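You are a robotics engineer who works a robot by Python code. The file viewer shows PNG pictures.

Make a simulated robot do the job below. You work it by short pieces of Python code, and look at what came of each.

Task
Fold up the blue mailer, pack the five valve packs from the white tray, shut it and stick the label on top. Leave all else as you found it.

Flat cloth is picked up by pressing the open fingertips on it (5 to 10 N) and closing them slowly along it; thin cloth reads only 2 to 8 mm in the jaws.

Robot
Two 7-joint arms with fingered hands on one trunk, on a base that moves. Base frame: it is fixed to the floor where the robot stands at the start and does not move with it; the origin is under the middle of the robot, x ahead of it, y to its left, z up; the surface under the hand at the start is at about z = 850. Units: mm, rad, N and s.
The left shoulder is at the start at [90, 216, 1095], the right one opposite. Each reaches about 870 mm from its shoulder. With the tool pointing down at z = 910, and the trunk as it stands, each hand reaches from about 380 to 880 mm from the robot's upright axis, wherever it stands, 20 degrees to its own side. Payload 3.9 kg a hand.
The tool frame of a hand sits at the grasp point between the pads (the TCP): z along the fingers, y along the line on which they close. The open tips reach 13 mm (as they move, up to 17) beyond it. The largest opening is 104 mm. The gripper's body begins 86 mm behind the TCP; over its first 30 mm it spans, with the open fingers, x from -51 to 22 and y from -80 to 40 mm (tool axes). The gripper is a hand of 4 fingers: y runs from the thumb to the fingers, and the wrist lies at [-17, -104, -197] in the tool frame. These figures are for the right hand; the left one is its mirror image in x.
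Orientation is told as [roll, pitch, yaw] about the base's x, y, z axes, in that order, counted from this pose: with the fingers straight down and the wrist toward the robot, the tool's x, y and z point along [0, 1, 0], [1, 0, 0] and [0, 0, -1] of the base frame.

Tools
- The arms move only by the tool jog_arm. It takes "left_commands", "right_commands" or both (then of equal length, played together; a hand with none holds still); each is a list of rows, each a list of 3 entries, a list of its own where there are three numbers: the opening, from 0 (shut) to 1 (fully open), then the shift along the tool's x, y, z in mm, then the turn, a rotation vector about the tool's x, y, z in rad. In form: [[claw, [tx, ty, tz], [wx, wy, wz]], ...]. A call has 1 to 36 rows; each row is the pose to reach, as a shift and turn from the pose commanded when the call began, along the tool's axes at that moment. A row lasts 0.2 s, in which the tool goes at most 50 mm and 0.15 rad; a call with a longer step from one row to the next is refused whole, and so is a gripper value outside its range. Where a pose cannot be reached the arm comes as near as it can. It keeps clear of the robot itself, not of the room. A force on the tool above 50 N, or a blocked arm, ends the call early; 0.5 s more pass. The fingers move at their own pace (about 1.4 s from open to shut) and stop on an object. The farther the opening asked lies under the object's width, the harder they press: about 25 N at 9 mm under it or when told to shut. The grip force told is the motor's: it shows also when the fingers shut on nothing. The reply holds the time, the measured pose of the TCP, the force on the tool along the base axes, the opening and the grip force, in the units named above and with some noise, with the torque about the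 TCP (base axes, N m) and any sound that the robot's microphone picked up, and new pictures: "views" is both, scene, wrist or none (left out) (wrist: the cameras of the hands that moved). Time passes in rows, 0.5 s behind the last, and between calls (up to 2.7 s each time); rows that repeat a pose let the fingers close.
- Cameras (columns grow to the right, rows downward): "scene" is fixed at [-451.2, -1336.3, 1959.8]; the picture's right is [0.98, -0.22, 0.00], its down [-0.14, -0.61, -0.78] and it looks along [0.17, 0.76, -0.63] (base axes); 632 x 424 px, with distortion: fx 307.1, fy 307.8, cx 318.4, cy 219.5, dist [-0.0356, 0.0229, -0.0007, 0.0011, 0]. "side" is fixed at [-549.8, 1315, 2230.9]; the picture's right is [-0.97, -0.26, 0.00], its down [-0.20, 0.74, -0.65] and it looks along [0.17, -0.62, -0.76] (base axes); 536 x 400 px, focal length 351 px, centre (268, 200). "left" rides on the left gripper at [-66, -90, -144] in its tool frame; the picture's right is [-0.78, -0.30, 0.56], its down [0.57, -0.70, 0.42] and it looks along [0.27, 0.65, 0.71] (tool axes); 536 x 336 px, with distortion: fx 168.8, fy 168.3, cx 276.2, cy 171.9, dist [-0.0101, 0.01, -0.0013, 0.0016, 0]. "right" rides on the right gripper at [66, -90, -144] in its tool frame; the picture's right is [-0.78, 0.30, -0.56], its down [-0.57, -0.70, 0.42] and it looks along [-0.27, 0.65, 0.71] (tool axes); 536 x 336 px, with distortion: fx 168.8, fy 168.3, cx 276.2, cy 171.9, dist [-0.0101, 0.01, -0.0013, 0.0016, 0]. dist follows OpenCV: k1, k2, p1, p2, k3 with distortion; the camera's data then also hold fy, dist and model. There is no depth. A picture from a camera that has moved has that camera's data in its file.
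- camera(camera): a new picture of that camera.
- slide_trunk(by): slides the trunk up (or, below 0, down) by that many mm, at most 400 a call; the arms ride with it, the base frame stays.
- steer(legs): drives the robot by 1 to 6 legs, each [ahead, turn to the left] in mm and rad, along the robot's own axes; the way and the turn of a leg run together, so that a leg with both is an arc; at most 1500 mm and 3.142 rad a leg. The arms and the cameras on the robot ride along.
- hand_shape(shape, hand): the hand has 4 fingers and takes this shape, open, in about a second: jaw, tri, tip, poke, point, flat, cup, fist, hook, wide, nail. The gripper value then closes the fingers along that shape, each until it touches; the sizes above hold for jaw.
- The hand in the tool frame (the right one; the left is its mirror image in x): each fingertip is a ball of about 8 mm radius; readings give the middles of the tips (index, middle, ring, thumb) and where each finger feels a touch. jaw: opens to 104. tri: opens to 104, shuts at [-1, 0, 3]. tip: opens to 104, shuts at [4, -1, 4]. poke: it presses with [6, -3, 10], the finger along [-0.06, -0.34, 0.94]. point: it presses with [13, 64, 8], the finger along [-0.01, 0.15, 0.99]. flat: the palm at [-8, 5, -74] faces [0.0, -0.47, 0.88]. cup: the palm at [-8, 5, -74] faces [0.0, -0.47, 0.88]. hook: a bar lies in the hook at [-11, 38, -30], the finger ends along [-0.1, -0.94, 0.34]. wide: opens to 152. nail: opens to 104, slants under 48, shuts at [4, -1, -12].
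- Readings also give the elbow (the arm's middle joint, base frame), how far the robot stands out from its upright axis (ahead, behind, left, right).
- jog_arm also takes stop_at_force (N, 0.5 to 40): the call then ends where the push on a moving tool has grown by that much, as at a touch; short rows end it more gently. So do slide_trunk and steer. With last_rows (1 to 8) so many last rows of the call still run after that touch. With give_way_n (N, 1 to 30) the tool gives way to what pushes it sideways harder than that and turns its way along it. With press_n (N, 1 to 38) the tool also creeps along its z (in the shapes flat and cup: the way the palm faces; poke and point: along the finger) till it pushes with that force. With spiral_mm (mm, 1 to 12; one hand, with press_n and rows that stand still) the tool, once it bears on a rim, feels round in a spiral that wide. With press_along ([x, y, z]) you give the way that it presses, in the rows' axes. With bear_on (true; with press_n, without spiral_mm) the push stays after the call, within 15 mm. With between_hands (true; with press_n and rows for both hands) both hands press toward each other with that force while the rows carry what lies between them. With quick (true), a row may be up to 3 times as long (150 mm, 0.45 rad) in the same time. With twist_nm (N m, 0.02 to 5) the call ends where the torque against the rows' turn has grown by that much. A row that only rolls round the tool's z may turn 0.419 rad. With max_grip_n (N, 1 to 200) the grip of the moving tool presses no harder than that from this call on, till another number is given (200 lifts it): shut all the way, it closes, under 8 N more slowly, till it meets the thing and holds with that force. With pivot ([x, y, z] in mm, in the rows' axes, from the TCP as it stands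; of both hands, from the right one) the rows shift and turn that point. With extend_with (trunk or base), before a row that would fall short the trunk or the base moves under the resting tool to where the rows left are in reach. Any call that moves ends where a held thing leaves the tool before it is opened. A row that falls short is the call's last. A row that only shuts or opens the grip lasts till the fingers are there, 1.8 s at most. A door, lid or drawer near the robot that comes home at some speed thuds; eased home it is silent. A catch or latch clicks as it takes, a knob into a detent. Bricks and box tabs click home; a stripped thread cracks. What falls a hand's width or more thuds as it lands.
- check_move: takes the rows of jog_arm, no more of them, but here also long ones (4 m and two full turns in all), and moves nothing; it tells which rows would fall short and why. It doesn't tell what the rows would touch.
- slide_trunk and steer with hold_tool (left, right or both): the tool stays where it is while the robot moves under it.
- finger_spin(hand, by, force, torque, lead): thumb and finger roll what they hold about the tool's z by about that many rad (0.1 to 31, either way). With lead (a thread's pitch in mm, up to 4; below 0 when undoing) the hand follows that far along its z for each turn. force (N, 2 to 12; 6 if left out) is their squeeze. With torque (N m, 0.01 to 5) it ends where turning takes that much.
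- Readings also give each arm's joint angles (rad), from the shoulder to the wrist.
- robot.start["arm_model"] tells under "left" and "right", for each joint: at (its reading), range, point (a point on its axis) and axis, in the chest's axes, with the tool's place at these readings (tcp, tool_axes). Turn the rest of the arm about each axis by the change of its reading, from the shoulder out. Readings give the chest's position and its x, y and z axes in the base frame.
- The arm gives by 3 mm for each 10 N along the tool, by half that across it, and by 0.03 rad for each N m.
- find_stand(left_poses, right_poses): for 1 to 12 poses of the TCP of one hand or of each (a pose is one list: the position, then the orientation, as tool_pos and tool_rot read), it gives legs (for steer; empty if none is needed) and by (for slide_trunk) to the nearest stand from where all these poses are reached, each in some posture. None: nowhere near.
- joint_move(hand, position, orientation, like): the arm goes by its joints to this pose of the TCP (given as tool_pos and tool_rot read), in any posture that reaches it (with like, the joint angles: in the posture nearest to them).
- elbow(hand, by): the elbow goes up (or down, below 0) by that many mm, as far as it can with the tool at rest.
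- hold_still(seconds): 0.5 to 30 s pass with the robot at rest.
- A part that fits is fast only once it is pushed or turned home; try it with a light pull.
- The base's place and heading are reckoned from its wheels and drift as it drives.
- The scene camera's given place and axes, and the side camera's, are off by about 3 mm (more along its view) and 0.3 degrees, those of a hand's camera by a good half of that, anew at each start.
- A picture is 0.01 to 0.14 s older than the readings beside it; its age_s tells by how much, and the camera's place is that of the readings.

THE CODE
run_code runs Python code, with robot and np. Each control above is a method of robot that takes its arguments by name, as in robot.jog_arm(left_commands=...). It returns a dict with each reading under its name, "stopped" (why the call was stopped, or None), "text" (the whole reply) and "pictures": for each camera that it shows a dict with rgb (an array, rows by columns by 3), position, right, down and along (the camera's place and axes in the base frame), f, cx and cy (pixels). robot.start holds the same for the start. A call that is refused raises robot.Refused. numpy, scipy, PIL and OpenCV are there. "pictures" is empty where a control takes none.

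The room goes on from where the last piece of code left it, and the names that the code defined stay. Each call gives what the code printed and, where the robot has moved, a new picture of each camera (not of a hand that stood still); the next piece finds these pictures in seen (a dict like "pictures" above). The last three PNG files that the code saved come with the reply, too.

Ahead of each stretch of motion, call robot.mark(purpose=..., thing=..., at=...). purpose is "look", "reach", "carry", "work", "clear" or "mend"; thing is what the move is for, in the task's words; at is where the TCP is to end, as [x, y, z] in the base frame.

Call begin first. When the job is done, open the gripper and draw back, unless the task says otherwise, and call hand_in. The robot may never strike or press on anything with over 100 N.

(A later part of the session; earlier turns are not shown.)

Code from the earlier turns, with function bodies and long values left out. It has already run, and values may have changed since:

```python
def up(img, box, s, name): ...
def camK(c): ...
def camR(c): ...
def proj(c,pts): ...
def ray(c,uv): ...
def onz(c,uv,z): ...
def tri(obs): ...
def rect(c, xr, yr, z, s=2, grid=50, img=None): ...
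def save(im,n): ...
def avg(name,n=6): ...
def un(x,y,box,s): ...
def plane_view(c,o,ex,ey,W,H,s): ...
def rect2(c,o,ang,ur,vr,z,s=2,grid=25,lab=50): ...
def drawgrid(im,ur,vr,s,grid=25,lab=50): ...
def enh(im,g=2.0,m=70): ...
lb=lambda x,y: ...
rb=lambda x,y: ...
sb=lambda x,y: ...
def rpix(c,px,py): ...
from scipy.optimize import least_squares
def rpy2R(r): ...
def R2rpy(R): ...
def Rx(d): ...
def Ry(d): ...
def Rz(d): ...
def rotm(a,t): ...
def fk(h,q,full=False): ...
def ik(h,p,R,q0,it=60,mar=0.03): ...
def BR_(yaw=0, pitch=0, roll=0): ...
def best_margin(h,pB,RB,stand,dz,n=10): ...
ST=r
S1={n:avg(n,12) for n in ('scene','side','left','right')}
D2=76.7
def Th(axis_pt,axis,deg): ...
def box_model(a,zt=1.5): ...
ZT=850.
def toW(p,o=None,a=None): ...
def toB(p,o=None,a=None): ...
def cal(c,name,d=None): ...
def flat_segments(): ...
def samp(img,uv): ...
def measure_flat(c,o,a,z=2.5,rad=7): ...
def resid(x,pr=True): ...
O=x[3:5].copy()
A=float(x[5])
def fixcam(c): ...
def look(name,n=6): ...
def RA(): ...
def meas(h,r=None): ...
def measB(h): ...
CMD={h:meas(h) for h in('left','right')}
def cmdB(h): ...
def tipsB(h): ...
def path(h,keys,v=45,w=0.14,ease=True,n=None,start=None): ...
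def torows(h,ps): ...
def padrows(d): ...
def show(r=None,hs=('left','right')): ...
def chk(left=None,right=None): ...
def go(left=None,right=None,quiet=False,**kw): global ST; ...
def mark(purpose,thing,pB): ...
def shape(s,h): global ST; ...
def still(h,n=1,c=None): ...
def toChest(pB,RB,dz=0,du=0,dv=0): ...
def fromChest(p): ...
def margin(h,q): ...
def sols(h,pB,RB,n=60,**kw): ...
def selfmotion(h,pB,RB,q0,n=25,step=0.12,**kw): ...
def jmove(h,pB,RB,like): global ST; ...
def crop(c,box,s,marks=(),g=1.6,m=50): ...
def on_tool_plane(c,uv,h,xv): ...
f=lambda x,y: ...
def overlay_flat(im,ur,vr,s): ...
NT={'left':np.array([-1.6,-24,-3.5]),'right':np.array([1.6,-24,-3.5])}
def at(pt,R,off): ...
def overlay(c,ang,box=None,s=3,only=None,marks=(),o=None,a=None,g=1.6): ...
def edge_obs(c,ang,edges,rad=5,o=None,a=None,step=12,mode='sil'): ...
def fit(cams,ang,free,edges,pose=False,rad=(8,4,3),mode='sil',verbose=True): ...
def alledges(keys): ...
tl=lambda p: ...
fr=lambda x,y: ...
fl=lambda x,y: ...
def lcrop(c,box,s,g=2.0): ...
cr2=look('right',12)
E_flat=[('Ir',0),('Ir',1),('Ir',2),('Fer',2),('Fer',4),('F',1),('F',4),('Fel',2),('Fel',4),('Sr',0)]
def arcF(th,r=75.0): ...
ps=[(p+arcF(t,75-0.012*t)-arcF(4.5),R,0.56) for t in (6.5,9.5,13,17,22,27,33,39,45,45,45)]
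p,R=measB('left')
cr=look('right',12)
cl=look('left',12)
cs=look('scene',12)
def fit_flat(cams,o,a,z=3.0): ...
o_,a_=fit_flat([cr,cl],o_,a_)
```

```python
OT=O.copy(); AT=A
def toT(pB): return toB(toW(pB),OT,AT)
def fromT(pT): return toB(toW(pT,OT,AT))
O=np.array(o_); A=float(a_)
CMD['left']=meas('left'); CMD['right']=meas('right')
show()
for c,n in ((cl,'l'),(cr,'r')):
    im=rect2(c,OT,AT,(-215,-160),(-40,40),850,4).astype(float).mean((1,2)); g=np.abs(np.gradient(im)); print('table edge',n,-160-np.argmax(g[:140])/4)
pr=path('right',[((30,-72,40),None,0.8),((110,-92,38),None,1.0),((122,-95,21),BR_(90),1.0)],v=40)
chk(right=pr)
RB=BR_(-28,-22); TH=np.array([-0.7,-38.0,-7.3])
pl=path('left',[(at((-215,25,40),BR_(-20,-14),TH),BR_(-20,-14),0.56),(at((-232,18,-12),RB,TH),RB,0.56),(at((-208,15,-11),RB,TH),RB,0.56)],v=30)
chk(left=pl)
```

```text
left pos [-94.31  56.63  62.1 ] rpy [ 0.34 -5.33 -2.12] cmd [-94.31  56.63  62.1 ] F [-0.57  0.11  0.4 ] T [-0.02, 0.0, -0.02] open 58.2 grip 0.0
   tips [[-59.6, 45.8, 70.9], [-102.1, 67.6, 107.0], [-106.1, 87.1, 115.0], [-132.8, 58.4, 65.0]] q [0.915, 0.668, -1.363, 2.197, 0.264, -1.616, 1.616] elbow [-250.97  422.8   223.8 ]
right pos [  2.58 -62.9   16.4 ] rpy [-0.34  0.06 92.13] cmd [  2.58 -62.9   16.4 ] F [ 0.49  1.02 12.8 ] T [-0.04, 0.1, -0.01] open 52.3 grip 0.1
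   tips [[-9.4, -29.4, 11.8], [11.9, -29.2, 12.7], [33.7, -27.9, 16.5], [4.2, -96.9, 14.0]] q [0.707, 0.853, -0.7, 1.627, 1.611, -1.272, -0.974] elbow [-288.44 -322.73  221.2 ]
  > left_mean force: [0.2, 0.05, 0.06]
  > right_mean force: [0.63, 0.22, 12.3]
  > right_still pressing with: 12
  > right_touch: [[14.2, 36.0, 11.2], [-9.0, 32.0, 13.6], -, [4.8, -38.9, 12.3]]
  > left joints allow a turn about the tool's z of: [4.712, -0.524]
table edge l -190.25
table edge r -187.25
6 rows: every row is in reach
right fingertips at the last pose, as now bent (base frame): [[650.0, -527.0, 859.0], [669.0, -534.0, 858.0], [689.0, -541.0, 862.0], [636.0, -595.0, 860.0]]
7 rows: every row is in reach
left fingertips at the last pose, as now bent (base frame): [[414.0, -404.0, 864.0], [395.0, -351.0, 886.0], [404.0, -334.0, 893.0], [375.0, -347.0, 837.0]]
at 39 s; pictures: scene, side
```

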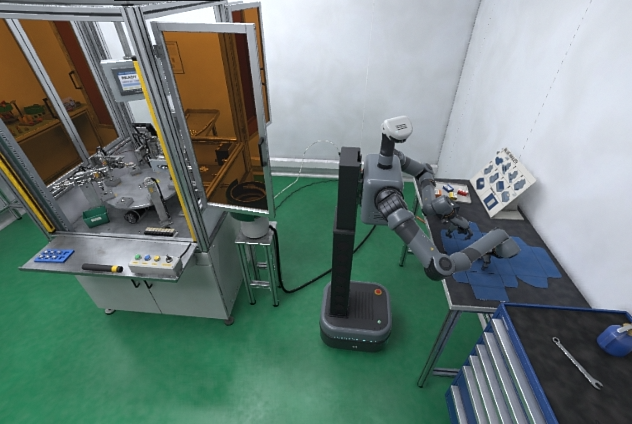

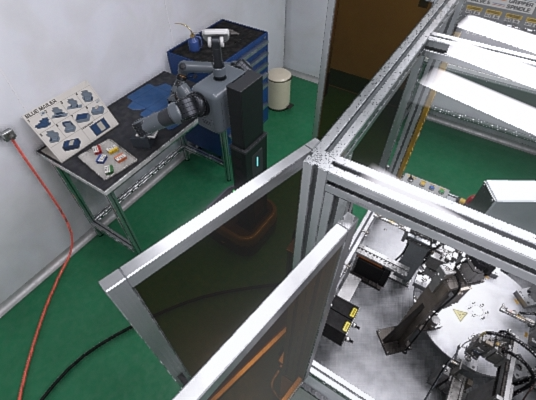

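```python
dA=np.degrees(AT-A)
def T2B(pT,RT_): return fromT(pT),Rz(dA)@RT_
pr=path('right',[((30,-72,40),None,0.8),((110,-92,38),None,1.0),((122,-95,19),BR_(90),1.0)],v=40)
RB=BR_(-28,-22)
pw,Rw=T2B(at((-232,8,30),RB,TH),RB)
pl=path('left',[(pw,Rw,0.56)],n=len(pr))
mark('reach','blue mailer',(122,-95,15))
go(pl,pr,quiet=True)
p,R=cmdB('right')
tgt=T2B(np.array([-56,-52,0])+p,R)
ps=still('right',3)+path('right',[(tgt[0],tgt[1],1.0)],v=14)
mark('carry','blue mailer',tgt[0])
go(right=ps,press_n=9,bear_on=True)
show(hs=('left',))
```

```text
right pos [  68.37 -139.79   13.5 ] rpy [-0.34 -1.15 91.79] cmd [  68.37 -139.79   13.5 ] F [3.06 3.32 9.1 ] T [0.59, -0.11, -0.13] open 94.6 grip 0.1
   tips [[55.1, -81.6, 12.8], [76.9, -78.4, 11.3], [101.5, -78.7, 14.0], [70.5, -200.1, 11.7]] q [0.84, 0.768, -0.639, 1.171, 1.684, -1.41, -1.279] elbow [-259.8  -297.04  241.6 ]
  > right_still pressing with: 9
  > right_touch: [-, [-10.1, 64.1, 12.2], -, [-0.2, -59.9, 8.8]]
  > right joints allow a turn about the tool's z of: [3.142, -0.698]
left pos [-201.8   -14.74   36.3 ] rpy [ -0.11 -21.83 -25.27] cmd [-203.36  -14.14   37.47] F [-0.58  0.43 -0.2 ] T [0.01, 0.01, 0.01] open 58.2 grip 0.0
   tips [[-177.7, -36.6, 54.8], [-215.7, 4.0, 76.9], [-213.5, 24.4, 83.2], [-235.8, 1.8, 28.2]] q [0.874, 0.59, -1.761, 2.255, -0.342, -1.464, 1.669] elbow [-260.64  408.53  195.3 ]
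  > right_still pressing with: 9
  > right_touch: [-, [-10.1, 64.1, 12.2], -, [-0.2, -59.9, 8.8]]
  > right joints allow a turn about the tool's z of: [3.142, -0.698]
at 43 s; pictures: scene, right, left, side
```

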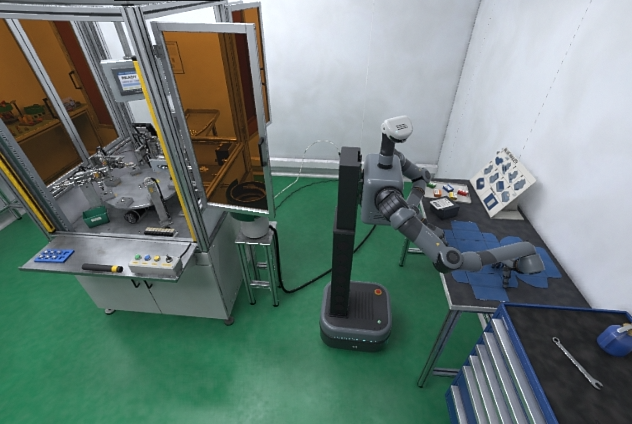

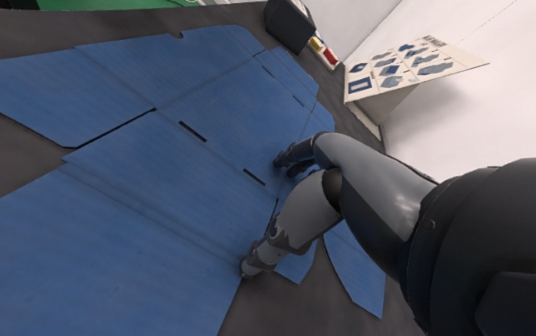

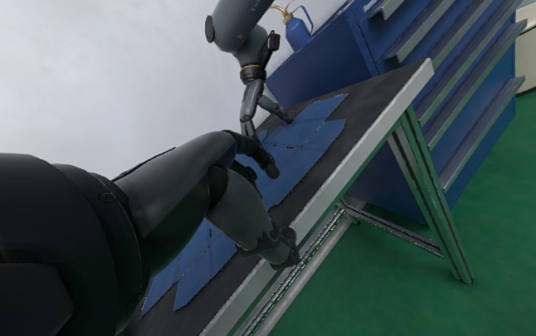

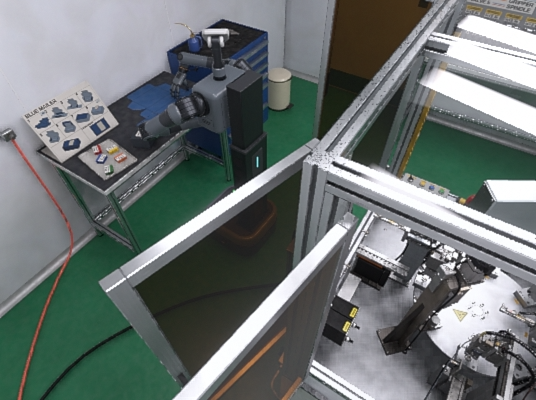

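```python
mark('mend','blue mailer',cmdB('right')[0])
shape('wide','right'); CMD['right']=meas('right')
show(hs=('right',)); print(ST['right_fingertips'])
cr=look('right',8); cl=look('left',8)
o_,a_=fit_flat([cr],O,A)
save(lcrop(cl,(190,0,340,170),6,1.8),'a.png')
```

```text
right pos [  65.85 -144.61    6.8 ] rpy [ 0.11 -0.23 92.19] cmd [  65.85 -144.61    6.8 ] F [-0.09 -0.03 -0.3 ] T [0.0, 0.0, 0.0] open 149.4 grip 0.0
   tips [[47.5, -63.6, 21.1], [73.8, -63.2, 18.3], [99.0, -64.5, 21.6], [69.0, -228.4, 21.2]] q [0.84, 0.766, -0.651, 1.171, 1.674, -1.415, -1.281] elbow [-260.55 -297.31  237.2 ]
[[15.3, 81.7, -13.9], [-11.0, 81.1, -11.2], [-36.2, 78.8, -14.6], [0.1, -83.8, -14.7]]
n [18] med 0.31 pose [-0.94 -0.78] 0.15
at 44 s; pictures: scene, right, side, a.png
```

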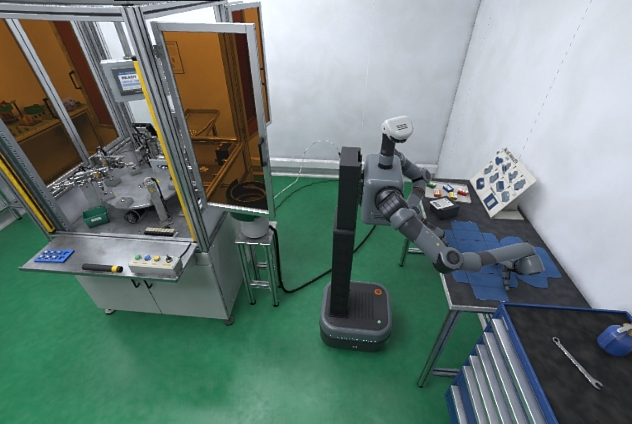

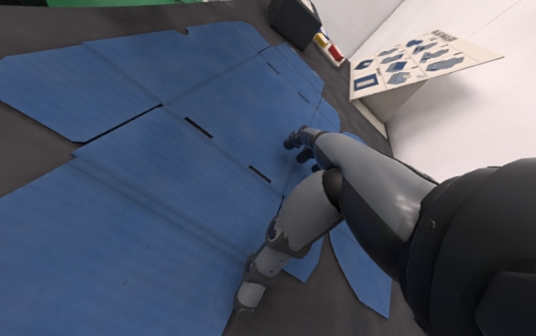

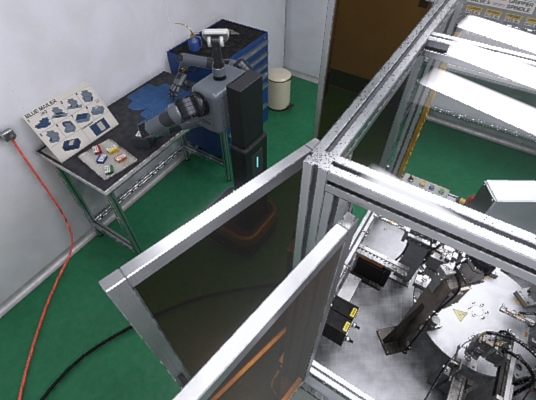

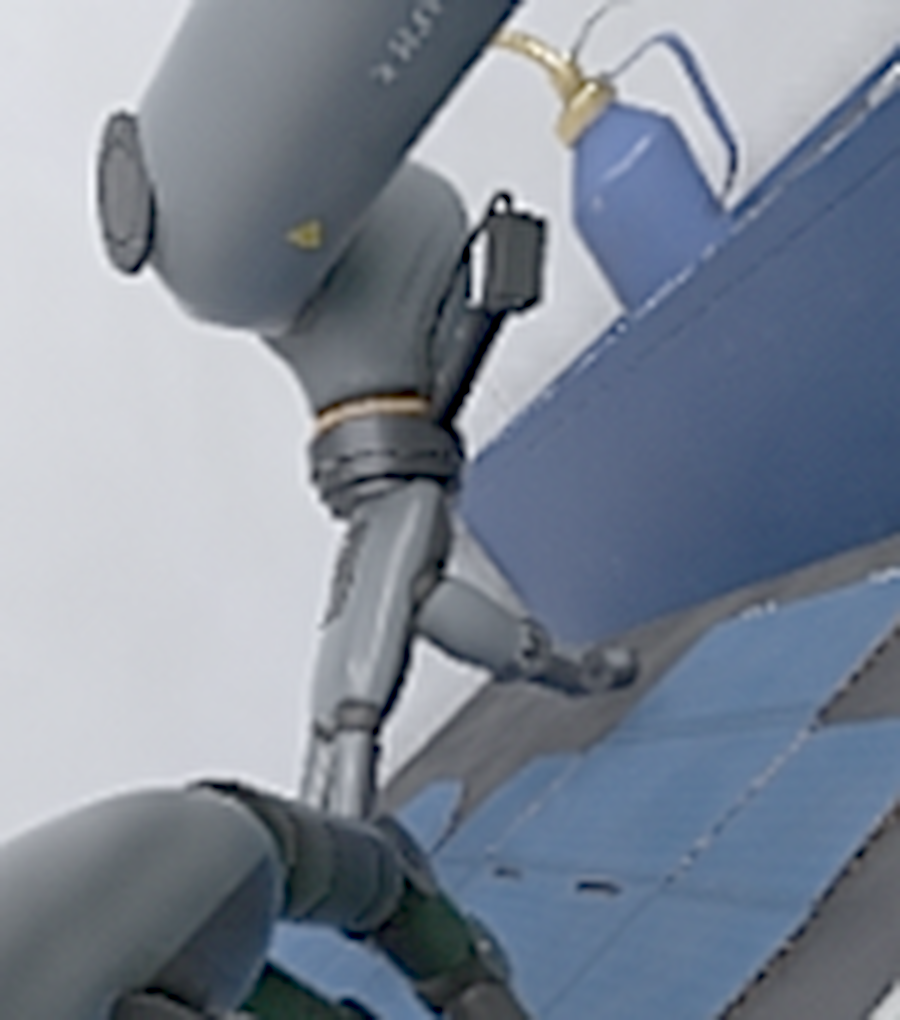

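```python
pr=path('right',[((120,-85,9),BR_(90,-1.2),1.0),((122,-83,2),BR_(90,-1.2),1.0)],v=30)
mark('reach','blue mailer',(122,-83,-2))
go(right=pr,quiet=True)
go(right=still('right',4),press_n=10,bear_on=True)
```

```text
right pos [122.49 -80.08  -4.5 ] rpy [-0.29 -0.63 90.18] cmd [122.49 -80.08  -4.5 ] F [ 0.83 -0.24  9.6 ] T [-0.33, -0.02, 0.01] open 151.8 grip 0.0
   tips [[107.4, 2.5, 10.8], [132.3, 3.7, 9.4], [158.9, 4.5, 12.9], [123.1, -163.5, 9.6]] q [1.089, 0.463, -0.693, 0.651, 1.611, -1.372, -1.405] elbow [-202.32 -198.77  266.8 ]
  > left_mean force: [0.22, -0.01, -0.33]
  > right_mean force: [-0.45, -0.1, 4.26]
  > right_still pressing with: 10
  > right_touch: [-, [-9.8, 89.3, -5.6], -, [0.4, -85.2, -8.2]]
  > right joints allow a turn about the tool's z of: [3.142, 0.0]
at 47 s; pictures: scene, right, side
```

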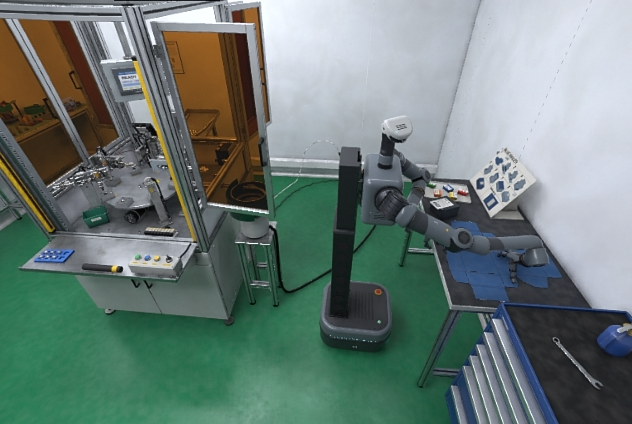

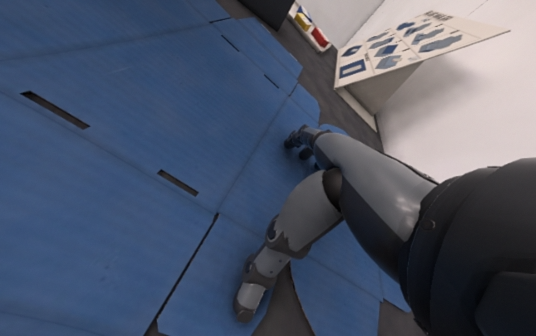

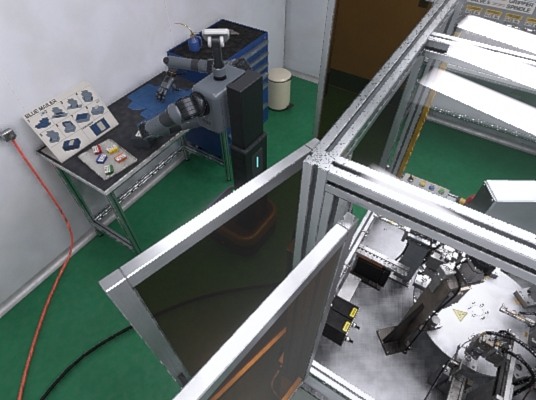

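```python
p,R=cmdB('right')
tgt=T2B(np.array([-56,-52,0])+p,R)
ps=path('right',[(tgt[0],tgt[1],1.0)],v=12)
mark('carry','blue mailer',tgt[0])
go(right=ps[:len(ps)//2],press_n=10,bear_on=True)
cr=look('right',6)
pn,Rn=measB('right'); oo=toW(pn-Rn@R.T@p)[:2]; aa=A+np.arctan2((Rn@R.T)[1,0],(Rn@R.T)[0,0])
print('expected',toB(np.r_[oo,ZT]),np.degrees(aa-A))
save(overlay(cr,{},None,2,o=oo,a=aa),'a.png')
```

```text
right pos [  96.36 -101.8    -4.5 ] rpy [-0.29 -0.86 91.16] cmd [  96.36 -101.8    -4.5 ] F [2.29 2.51 9.7 ] T [-0.27, -0.03, 0.19] open 151.7 grip 0.1
   tips [[79.8, -19.5, 11.2], [105.8, -17.6, 9.3], [131.4, -16.6, 13.3], [99.5, -186.0, 9.2]] q [0.937, 0.609, -0.667, 0.963, 1.618, -1.382, -1.312] elbow [-230.59 -252.04  239.4 ]
  > right_still pressing with: 10
  > right_touch: [-, [-9.4, 89.8, -5.8], -, [-0.5, -84.4, -7.3]]
  > right joints allow a turn about the tool's z of: [3.491, -0.175]
expected [-27.47 -23.83   0.  ] 0.9740297000829237
at 48 s; pictures: scene, right, side, a.png
```

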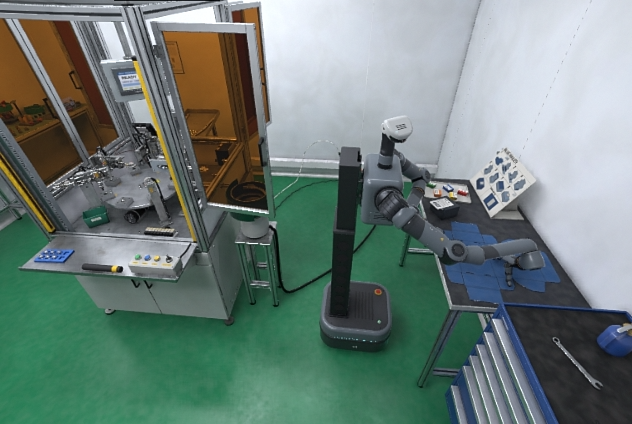

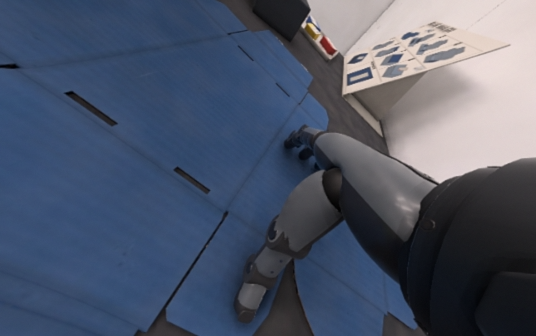

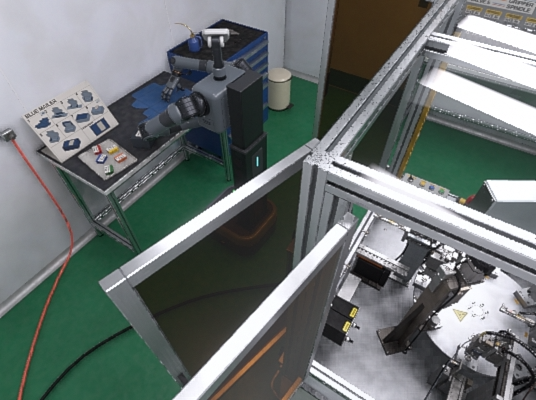

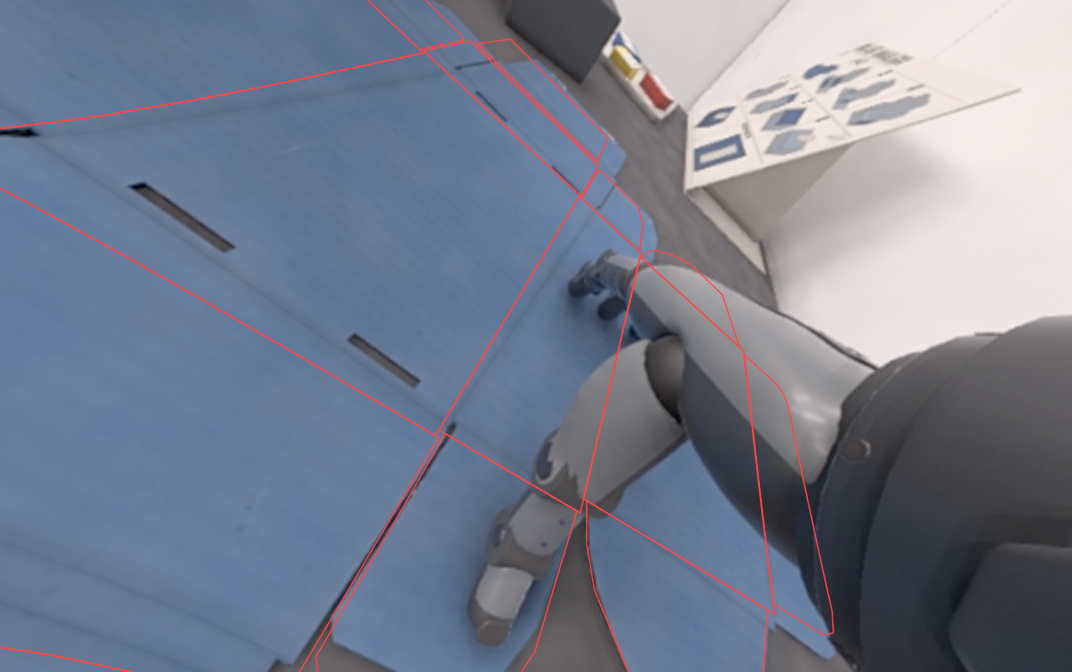

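```python
th=tipsB('right')[3]
def pose_about(pt_now,pt_blank,ang):  # blank pose that has pt_blank at pt_now (B frame), turned by ang deg in the B frame
    return toW(np.r_[pt_now[:2]-(Rz(ang)@np.r_[pt_blank,0])[:2],0])[:2],A+np.radians(ang)
o1,a1=pose_about(th,(123,-163.5),-3.5)
cs=look('scene',6)
o_,a_=fit_flat([cr],o1,a1); fit_flat([cs],o_,a_)
O=np.array(o_); A=float(a_); dA=np.degrees(AT-A)
print('blank in table frame',toT([0,0,0]),-dA,'tips',tipsB('right'))
th=tipsB('right')[3]
phi=-11.
thT=np.array([-70,-62,0])+Rz(phi)@th
p,R=cmdB('right')
Rn=Rz(dA+phi)@BR_(90,-1.0)
pn=fromT(thT)-Rn@(R.T@(th-p)); pn[2]=p[2]
print(p,pn)
mark('carry','blue mailer',pn)
go(right=path('right',[(pn,Rn,1.0)],v=12),press_n=10,bear_on=True)
cr=look('right',8); cs=look('scene',8); cl=look('left',8)
o1,a1=pose_about(tipsB('right')[3],th[:2],dA+phi)
o_,a_=fit_flat([cr],o1,a1); fit_flat([cs],o_,a_)
O=np.array(o_); A=float(a_); dA=np.degrees(AT-A)
print('blank in table frame',toT([0,0,0]),-dA,'tips',tipsB('right'))
save(overlay(cr,{},None,2),'a.png'); save(overlay(cl,{},(130,0,536,336),3),'b.png'); save(overlay(cs,{},(410,200,590,330),6),'c.png')
```

```text
n [20] med 1.06 pose [-16.14 -12.81] -2.76
n [11] med 0.09 pose [-15.24 -13.9 ] -2.85
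blank in table frame [-11.01 -14.9    0.  ] -4.909036773205901 tips [[  96.18   -2.11   11.17]
 [ 122.03    1.09    9.32]
 [ 147.52    3.28   13.25]
 [ 123.83 -167.39    9.25]]
[116.66 -83.47  -4.5 ] [  58.08 -147.63   -4.5 ]
right pos [  57.82 -146.81   -4.7 ] rpy [-0.23 -0.86 84.06] cmd [  57.82 -146.81   -4.7 ] F [ 3.    2.96 11.  ] T [-0.07, -0.04, 0.2] open 151.2 grip 0.0
   tips [[51.6, -63.1, 11.0], [76.8, -63.8, 9.3], [103.1, -66.6, 13.0], [49.1, -230.7, 9.4]] q [0.623, 0.887, -0.555, 1.442, 1.625, -1.279, -1.077] elbow [-279.11 -340.29  218.3 ]
  > right_still pressing with: 10
  > right_touch: [-, [-9.7, 88.4, -5.7], -, [0.0, -84.2, -8.5]]
  > right joints allow a turn about the tool's z of: [2.967, -2.094]
n [5] med 0.15 pose [-90.13 -22.73] -11.12
Traceback (most recent call last):
  File "code38", line 21, in <module>
    o_,a_=fit_flat([cr],o1,a1); fit_flat([cs],o_,a_)
                                ~~~~~~~~^^^^^^^^^^^^
  File "code32", line 8, in fit_flat
    so=least_squares(rs,np.r_[o,a],loss='cauchy'); o,a=so.x[:2],so.x[2]
  File "code32", line 7, in rs
    return np.concatenate([((toB(onz(c,np.array([m[0] for m in M]),ZT+z),x[:2],x[2])[:,:2]-np.array([m[1] for m in M]))*np.array([m[2] for m in M])).sum(1) for c,M in zip(cams,MS) if M])
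           ~~~~~~~~~~~~~~^^^^^^^^^^^^^^^^^^^^^^^^^^^^^^^^^^^^^^^^^^^^^^^^^^^^^^^^^^^^^^^^^^^^^^^^^^^^^^^^^^^^^^^^^^^^^^^^^^^^^^^^^^^^^^^^^^^^^^^^^^^^^^^^^^^^^^^^^^^^^^^^^^^^^^^^^^^^^^^^^
ValueError: need at least one array to concatenate
at 50 s; pictures: scene, right, side
```

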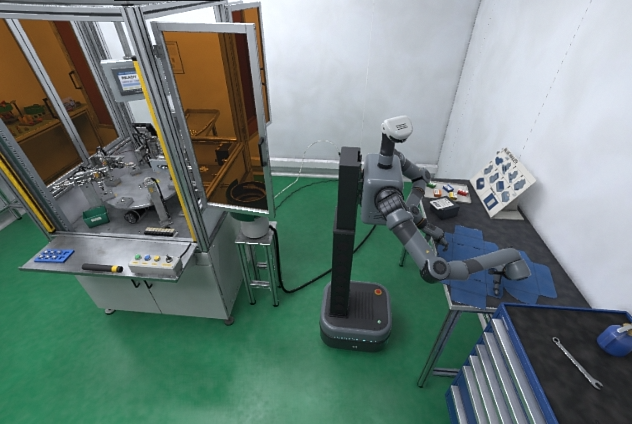

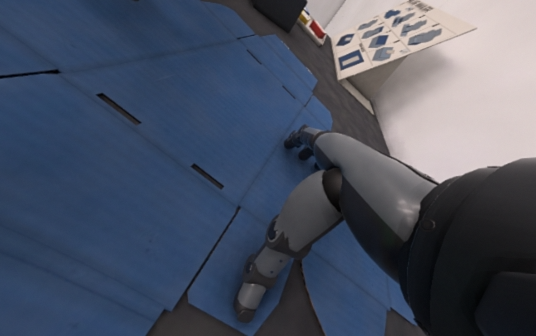

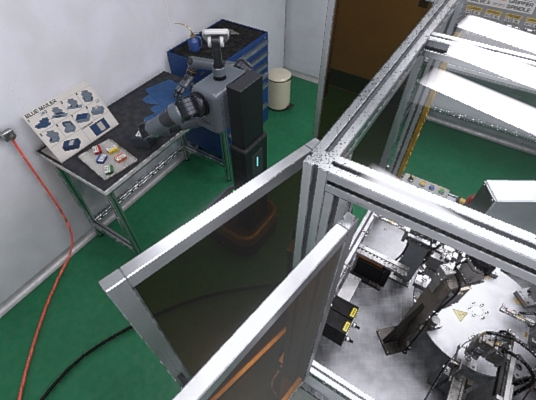

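```python
def pose_from_pts(c,pix,ptsB,z=3):
    w=onz(c,pix,ZT+z)[:,:2]; b=np.array(ptsB,float)
    wc,bc=w-w.mean(0),b-b.mean(0)
    a=np.arctan2((bc[:,0]*wc[:,1]-bc[:,1]*wc[:,0]).sum(),(bc*wc).sum())
    return w.mean(0)-Rz(np.degrees(a))[:2,:2]@b.mean(0),a
o1,a1=pose_from_pts(cr,[(119,109),(207.5,176.5)],[(-41,-114.5),(41,-114.5)])
o_,a_=fit_flat([cr],o1,a1); o2,a2=fit_flat([cs],o_,a_)
O=np.array(o_); A=float(a_); dA=np.degrees(AT-A)
print('blank in table frame',toT([0,0,0]),-dA,'tips',tipsB('right'))
print('front edge',toT([[-152,50,0],[-152,-50,0]]),'right inner',toT([[-71,-277,0],[71,-277,0]]))
save(overlay(cr,{},None,2),'a.png'); save(overlay(cl,{},(130,0,536,336),3),'b.png'); save(overlay(cs,{},(410,200,590,330),6),'c.png')
```

```text
n [23] med 0.35 pose [-31.74 -34.78] -11.04
n [18] med 0.16 pose [-30.87 -37.14] -11.04
blank in table frame [-45.61 -46.83   0.  ] -15.951654956106553 tips [[  87.22  -11.87   10.98]
 [ 112.05   -7.72    9.31]
 [ 138.44   -5.42   13.02]
 [ 116.9  -176.78    9.44]]
front edge [[-178.02   43.01    0.  ]
 [-205.5   -53.14    0.  ]] right inner [[-190.01 -293.66    0.  ]
 [ -53.48 -332.68    0.  ]]
at 50 s; pictures: a.png, b.png, c.png
```

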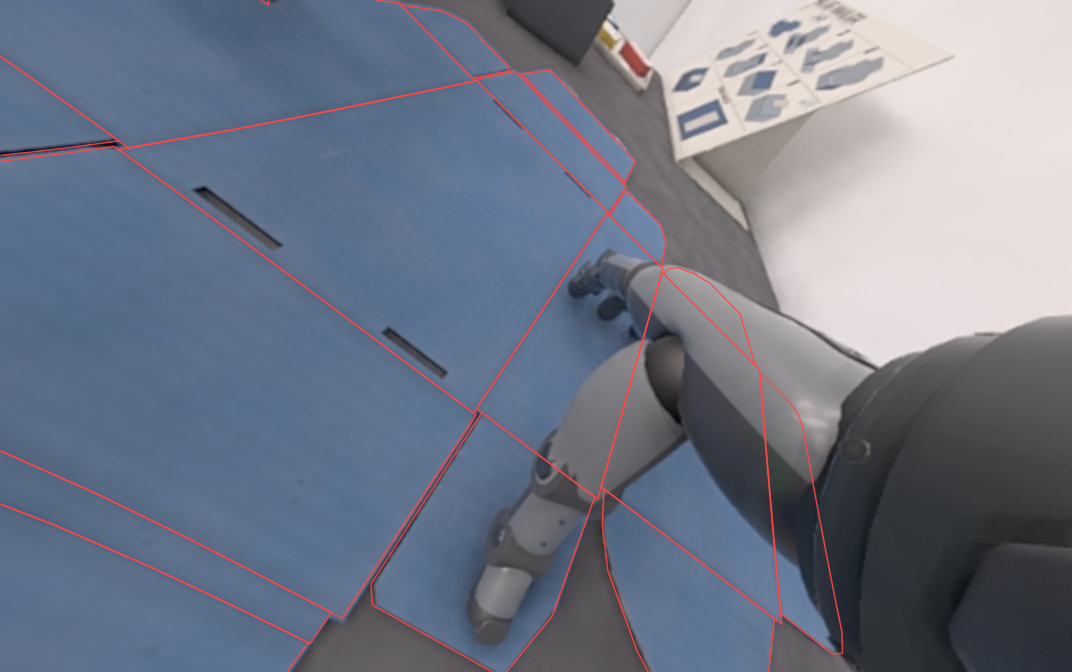

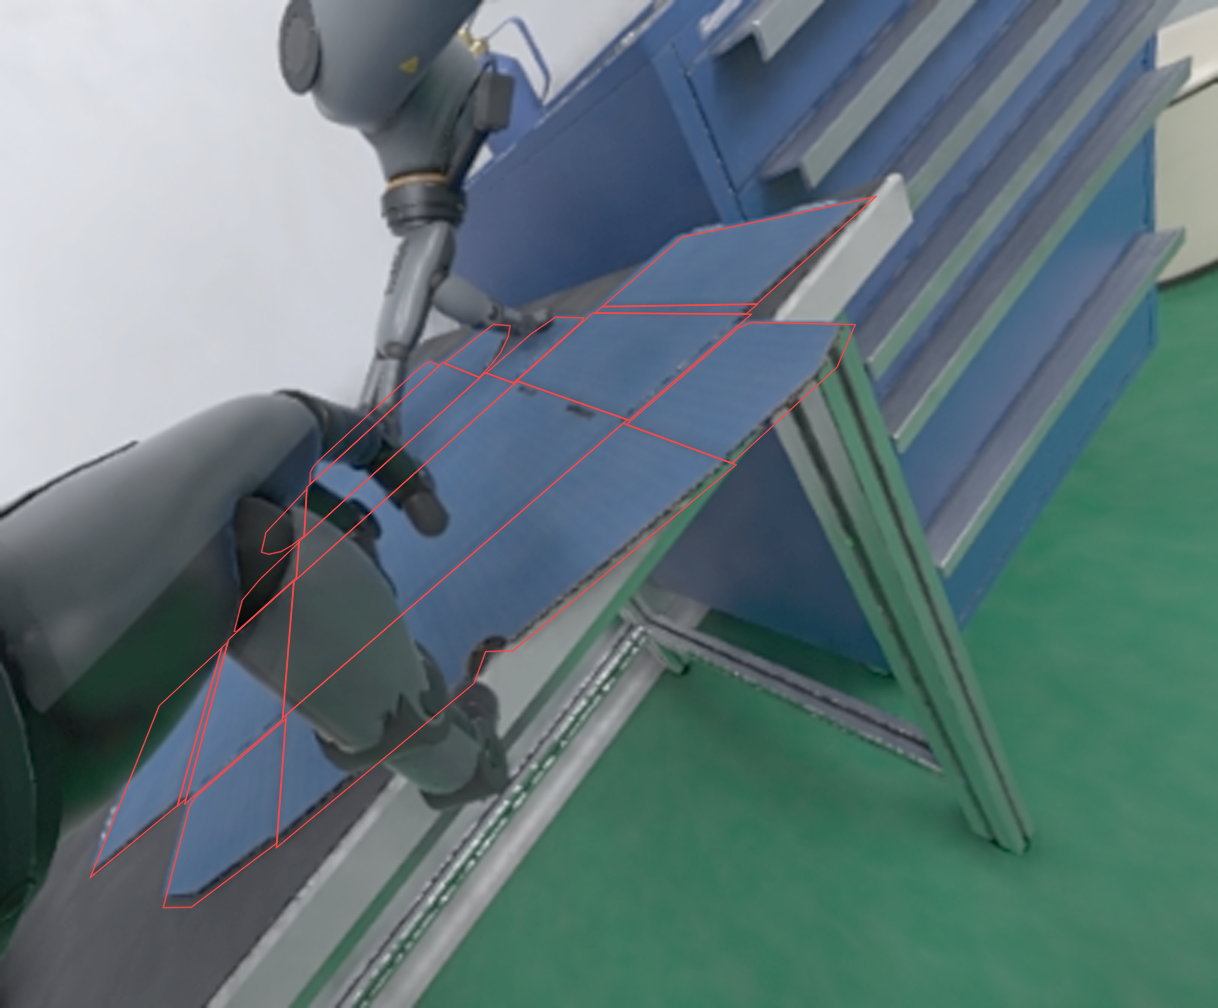

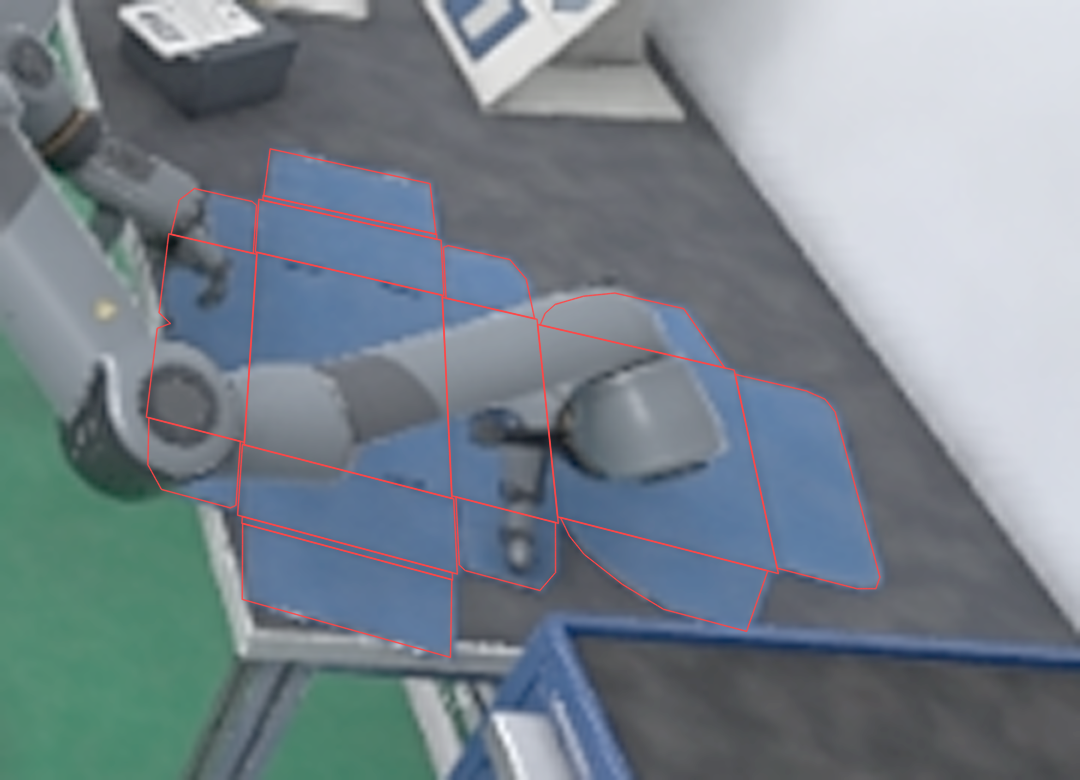

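```python
RB=BR_(-8,-22)
pl=path('left',[(at((-172,-55,12),RB,TH),RB,0.56),(at((-168,-66,-11),RB,TH),RB,0.56),(at((-146,-68,-11),RB,TH),RB,0.56)],v=22)
def ballB(th,r=222.,n=9.5):
    t=np.radians(th); return np.array([D2-r*np.cos(t)-n*np.sin(t),-68,1.5+r*np.sin(t)-n*np.cos(t)])
up_=[(at(ballB(t),BR_(-8,-22+t*0.25),TH),BR_(-8,-22+t*0.25),0.56) for t in (2,6,12,20,28,36,44,51,56,58)]
chk(left=pl+up_)
mark('work','blue mailer',cmdB('right')[0])
go(right=still('right',2),press_n=18,bear_on=True,quiet=True)
mark('reach','blue mailer',pl[-1][0])
go(pl)
cl=look('left',6); save(overlay(cl,{},(180,100,420,336),4,marks=tipsB('left')),'a.png')
```

```text
17 rows: every row is in reach
left fingertips at the last pose, as now bent (base frame): [[475.0, -542.0, 1041.0], [455.0, -496.0, 1076.0], [464.0, -479.0, 1084.0], [426.0, -486.0, 1033.0]]
left pos [-107.47  -71.3    -3.3 ] rpy [ -0.06 -22.17  -7.74] cmd [-108.3   -72.59   -3.53] F [-0.09 -0.42  0.8 ] T [0.03, 0.02, -0.02] open 58.2 grip 0.0
   tips [[-78.0, -84.9, 15.4], [-126.6, -57.6, 37.2], [-130.7, -37.5, 43.4], [-144.8, -65.8, -11.7]] q [0.866, 0.291, -1.71, 1.887, -0.281, -1.445, 1.702] elbow [-292.43  314.62  165.9 ]
  > right_still pressing with: 18
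  > right_touch: [-, [-8.9, 89.2, -6.6], -, [0.5, -85.0, -8.9]]
  > left joints allow a turn about the tool's z of: [2.443, -1.047]
at 53 s; pictures: scene, left, side, a.png
```

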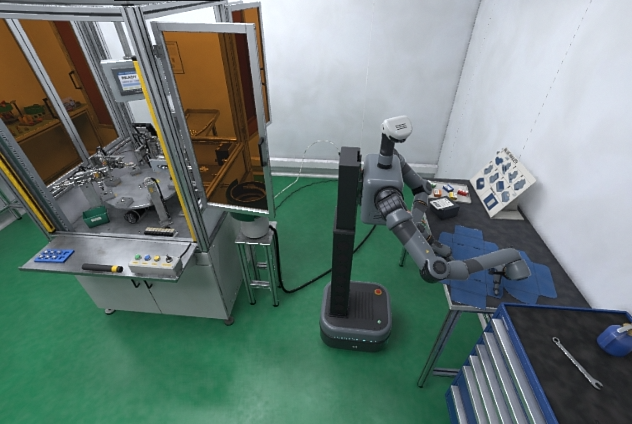

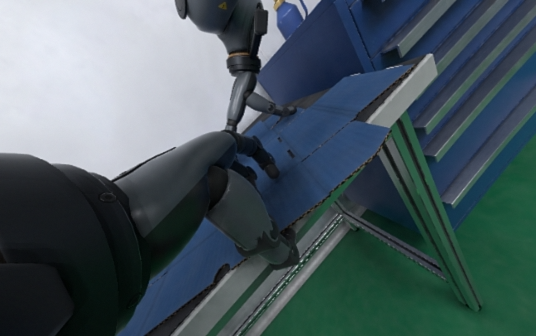

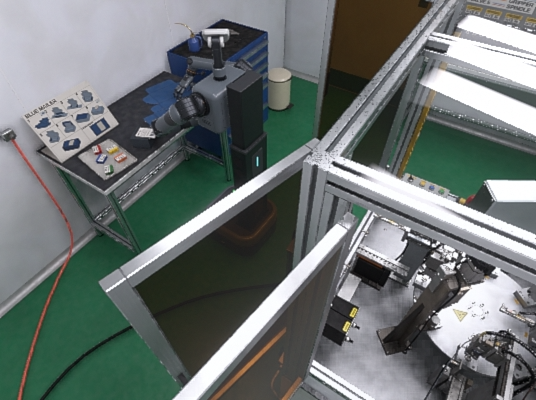

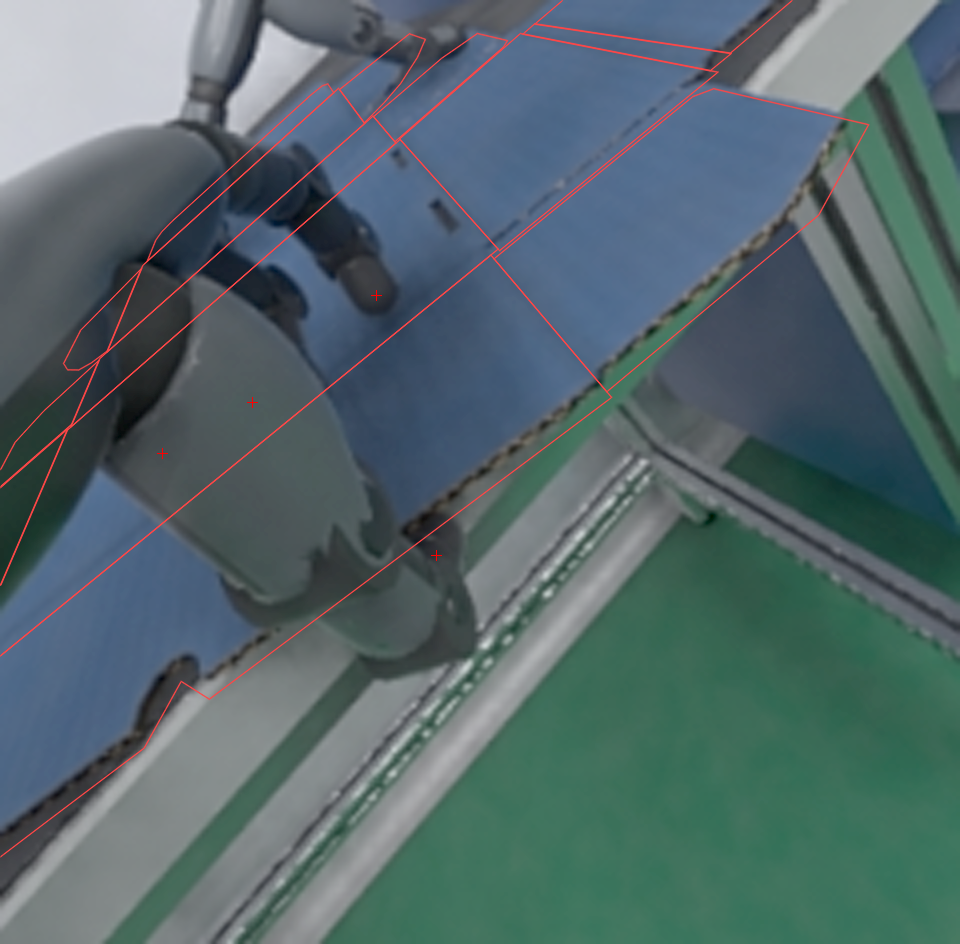

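```python
def upB(t,r=218.): 
    R=BR_(-8,-22+t*0.25); return (at(ballB(t,r),R,TH),R,0.56)
up_=[upB(1,221)]+[upB(t) for t in (4,9,15,22,29,36,43,49,54,57,57,57,57)]
mark('work','blue mailer',up_[-1][0])
go(up_); show(hs=('right',))
cr=look('right',6); cl=look('left',6); cs=look('scene',6)
save(crop(cs,(410,170,590,330),6),'a.png')
```

```text
left pos [ -8.69 -72.53 175.7 ] rpy [-0.34 -7.85 -7.74] cmd [-11.64 -72.68 177.05] F [-2.24  1.04  0.6 ] T [0.0, 0.01, -0.01] open 59.0 grip 0.0
   tips [[24.4, -86.6, 186.2], [-17.2, -60.1, 220.1], [-19.6, -40.1, 227.6], [-47.6, -67.2, 175.6]] q [1.15, 0.218, -1.154, 1.859, 0.431, -1.583, 1.264] elbow [-232.69  280.69  244.  ]
  > left_mean force: [-0.6, 0.78, -0.89]
  > left_touch: [-, -, -, [1.4, -31.4, -8.1]]
  > right_mean force: [2.31, 2.43, 18.31]
  > right_still pressing with: 18
  > right_touch: [-, [-7.9, 87.7, -6.6], -, [0.3, -85.0, -9.0]]
  > left joints allow a turn about the tool's z of: [2.793, -0.698]
right pos [110.51 -91.45  -4.5 ] rpy [-0.52 -0.92 95.1 ] cmd [110.12 -91.58  -5.  ] F [ 0.43  2.44 18.4 ] T [-0.1, -0.04, 0.09] open 151.7 grip 0.0
   tips [[88.3, -10.5, 11.2], [113.7, -7.0, 10.5], [139.5, -4.1, 13.5], [118.7, -174.6, 8.8]] q [0.623, 0.885, -0.553, 1.438, 1.625, -1.276, -1.08] elbow [-182.13 -344.86  221.9 ]
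  > left_mean force: [-0.6, 0.78, -0.89]
  > left_touch: [-, -, -, [1.4, -31.4, -8.1]]
  > right_mean force: [2.31, 2.43, 18.31]
  > right_still pressing with: 18
  > right_touch: [-, [-7.9, 87.7, -6.6], -, [0.3, -85.0, -9.0]]
  > left joints allow a turn about the tool's z of: [2.793, -0.698]
at 57 s; pictures: scene, left, side, a.png
```

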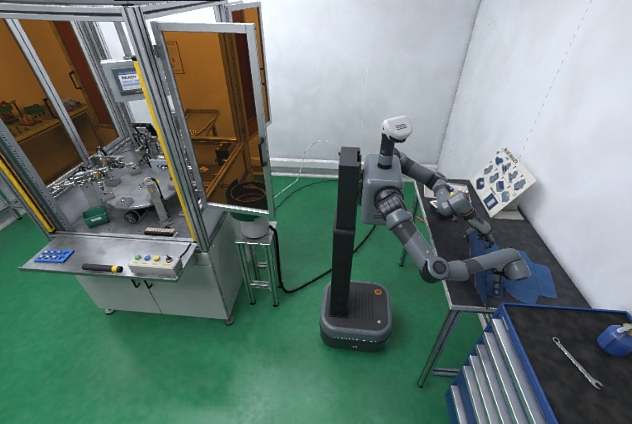

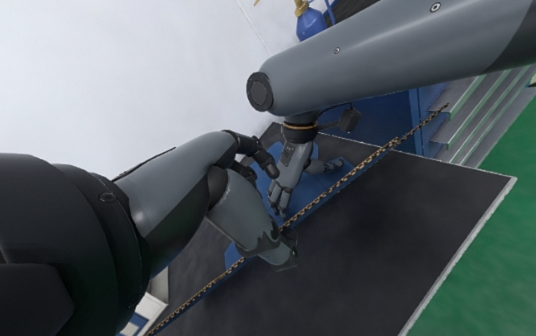

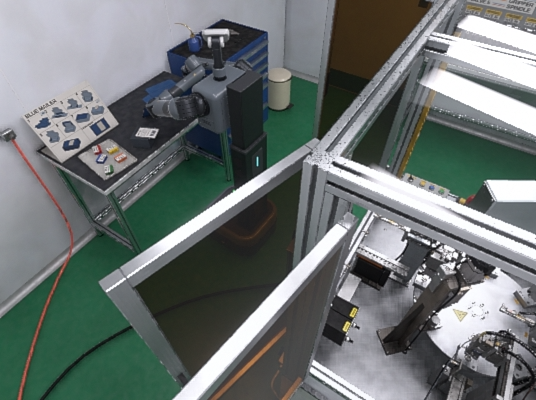

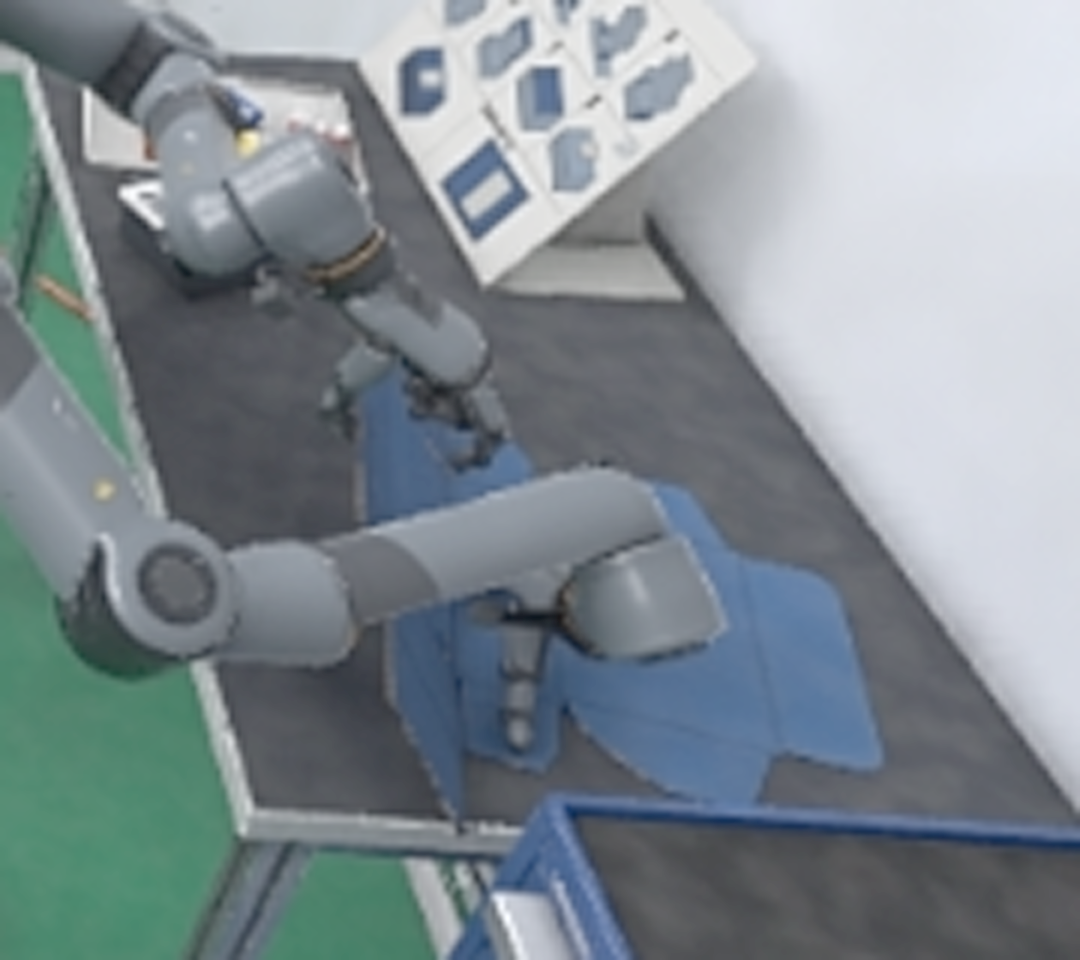

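```python
save(crop(cr,(0,0,536,336),2),'b.png')
dn=[upB(t) for t in (54,48,41,34,29,26)]
mark('work','blue mailer',dn[-1][0])
go(dn)
cr=look('right',6); cl=look('left',6); cs=look('scene',6)
save(crop(cs,(410,170,590,330),6),'a.png'); save(crop(cr,(0,0,536,336),2),'c.png')
```

```text
left pos [-84.2  -71.17  90.6 ] rpy [ -0.4  -15.53  -7.74] cmd [-85.11 -72.67  91.65] F [ 0.06  0.28 -0.2 ] T [0.01, 0.01, 0.02] open 58.4 grip 0.1
   tips [[-52.8, -85.0, 105.6], [-98.5, -57.9, 133.2], [-101.8, -37.8, 140.0], [-121.7, -65.8, 86.3]] q [0.974, 0.29, -1.459, 2.035, 0.047, -1.562, 1.492] elbow [-265.3  308.9  198.2]
  > right_still pressing with: 18
  > right_touch: [-, [-7.8, 88.0, -6.4], -, [0.6, -85.1, -9.0]]
  > left joints allow a turn about the tool's z of: [1.571, -0.698]
at 59 s; pictures: scene, left, side, b.png, a.png, c.png
```

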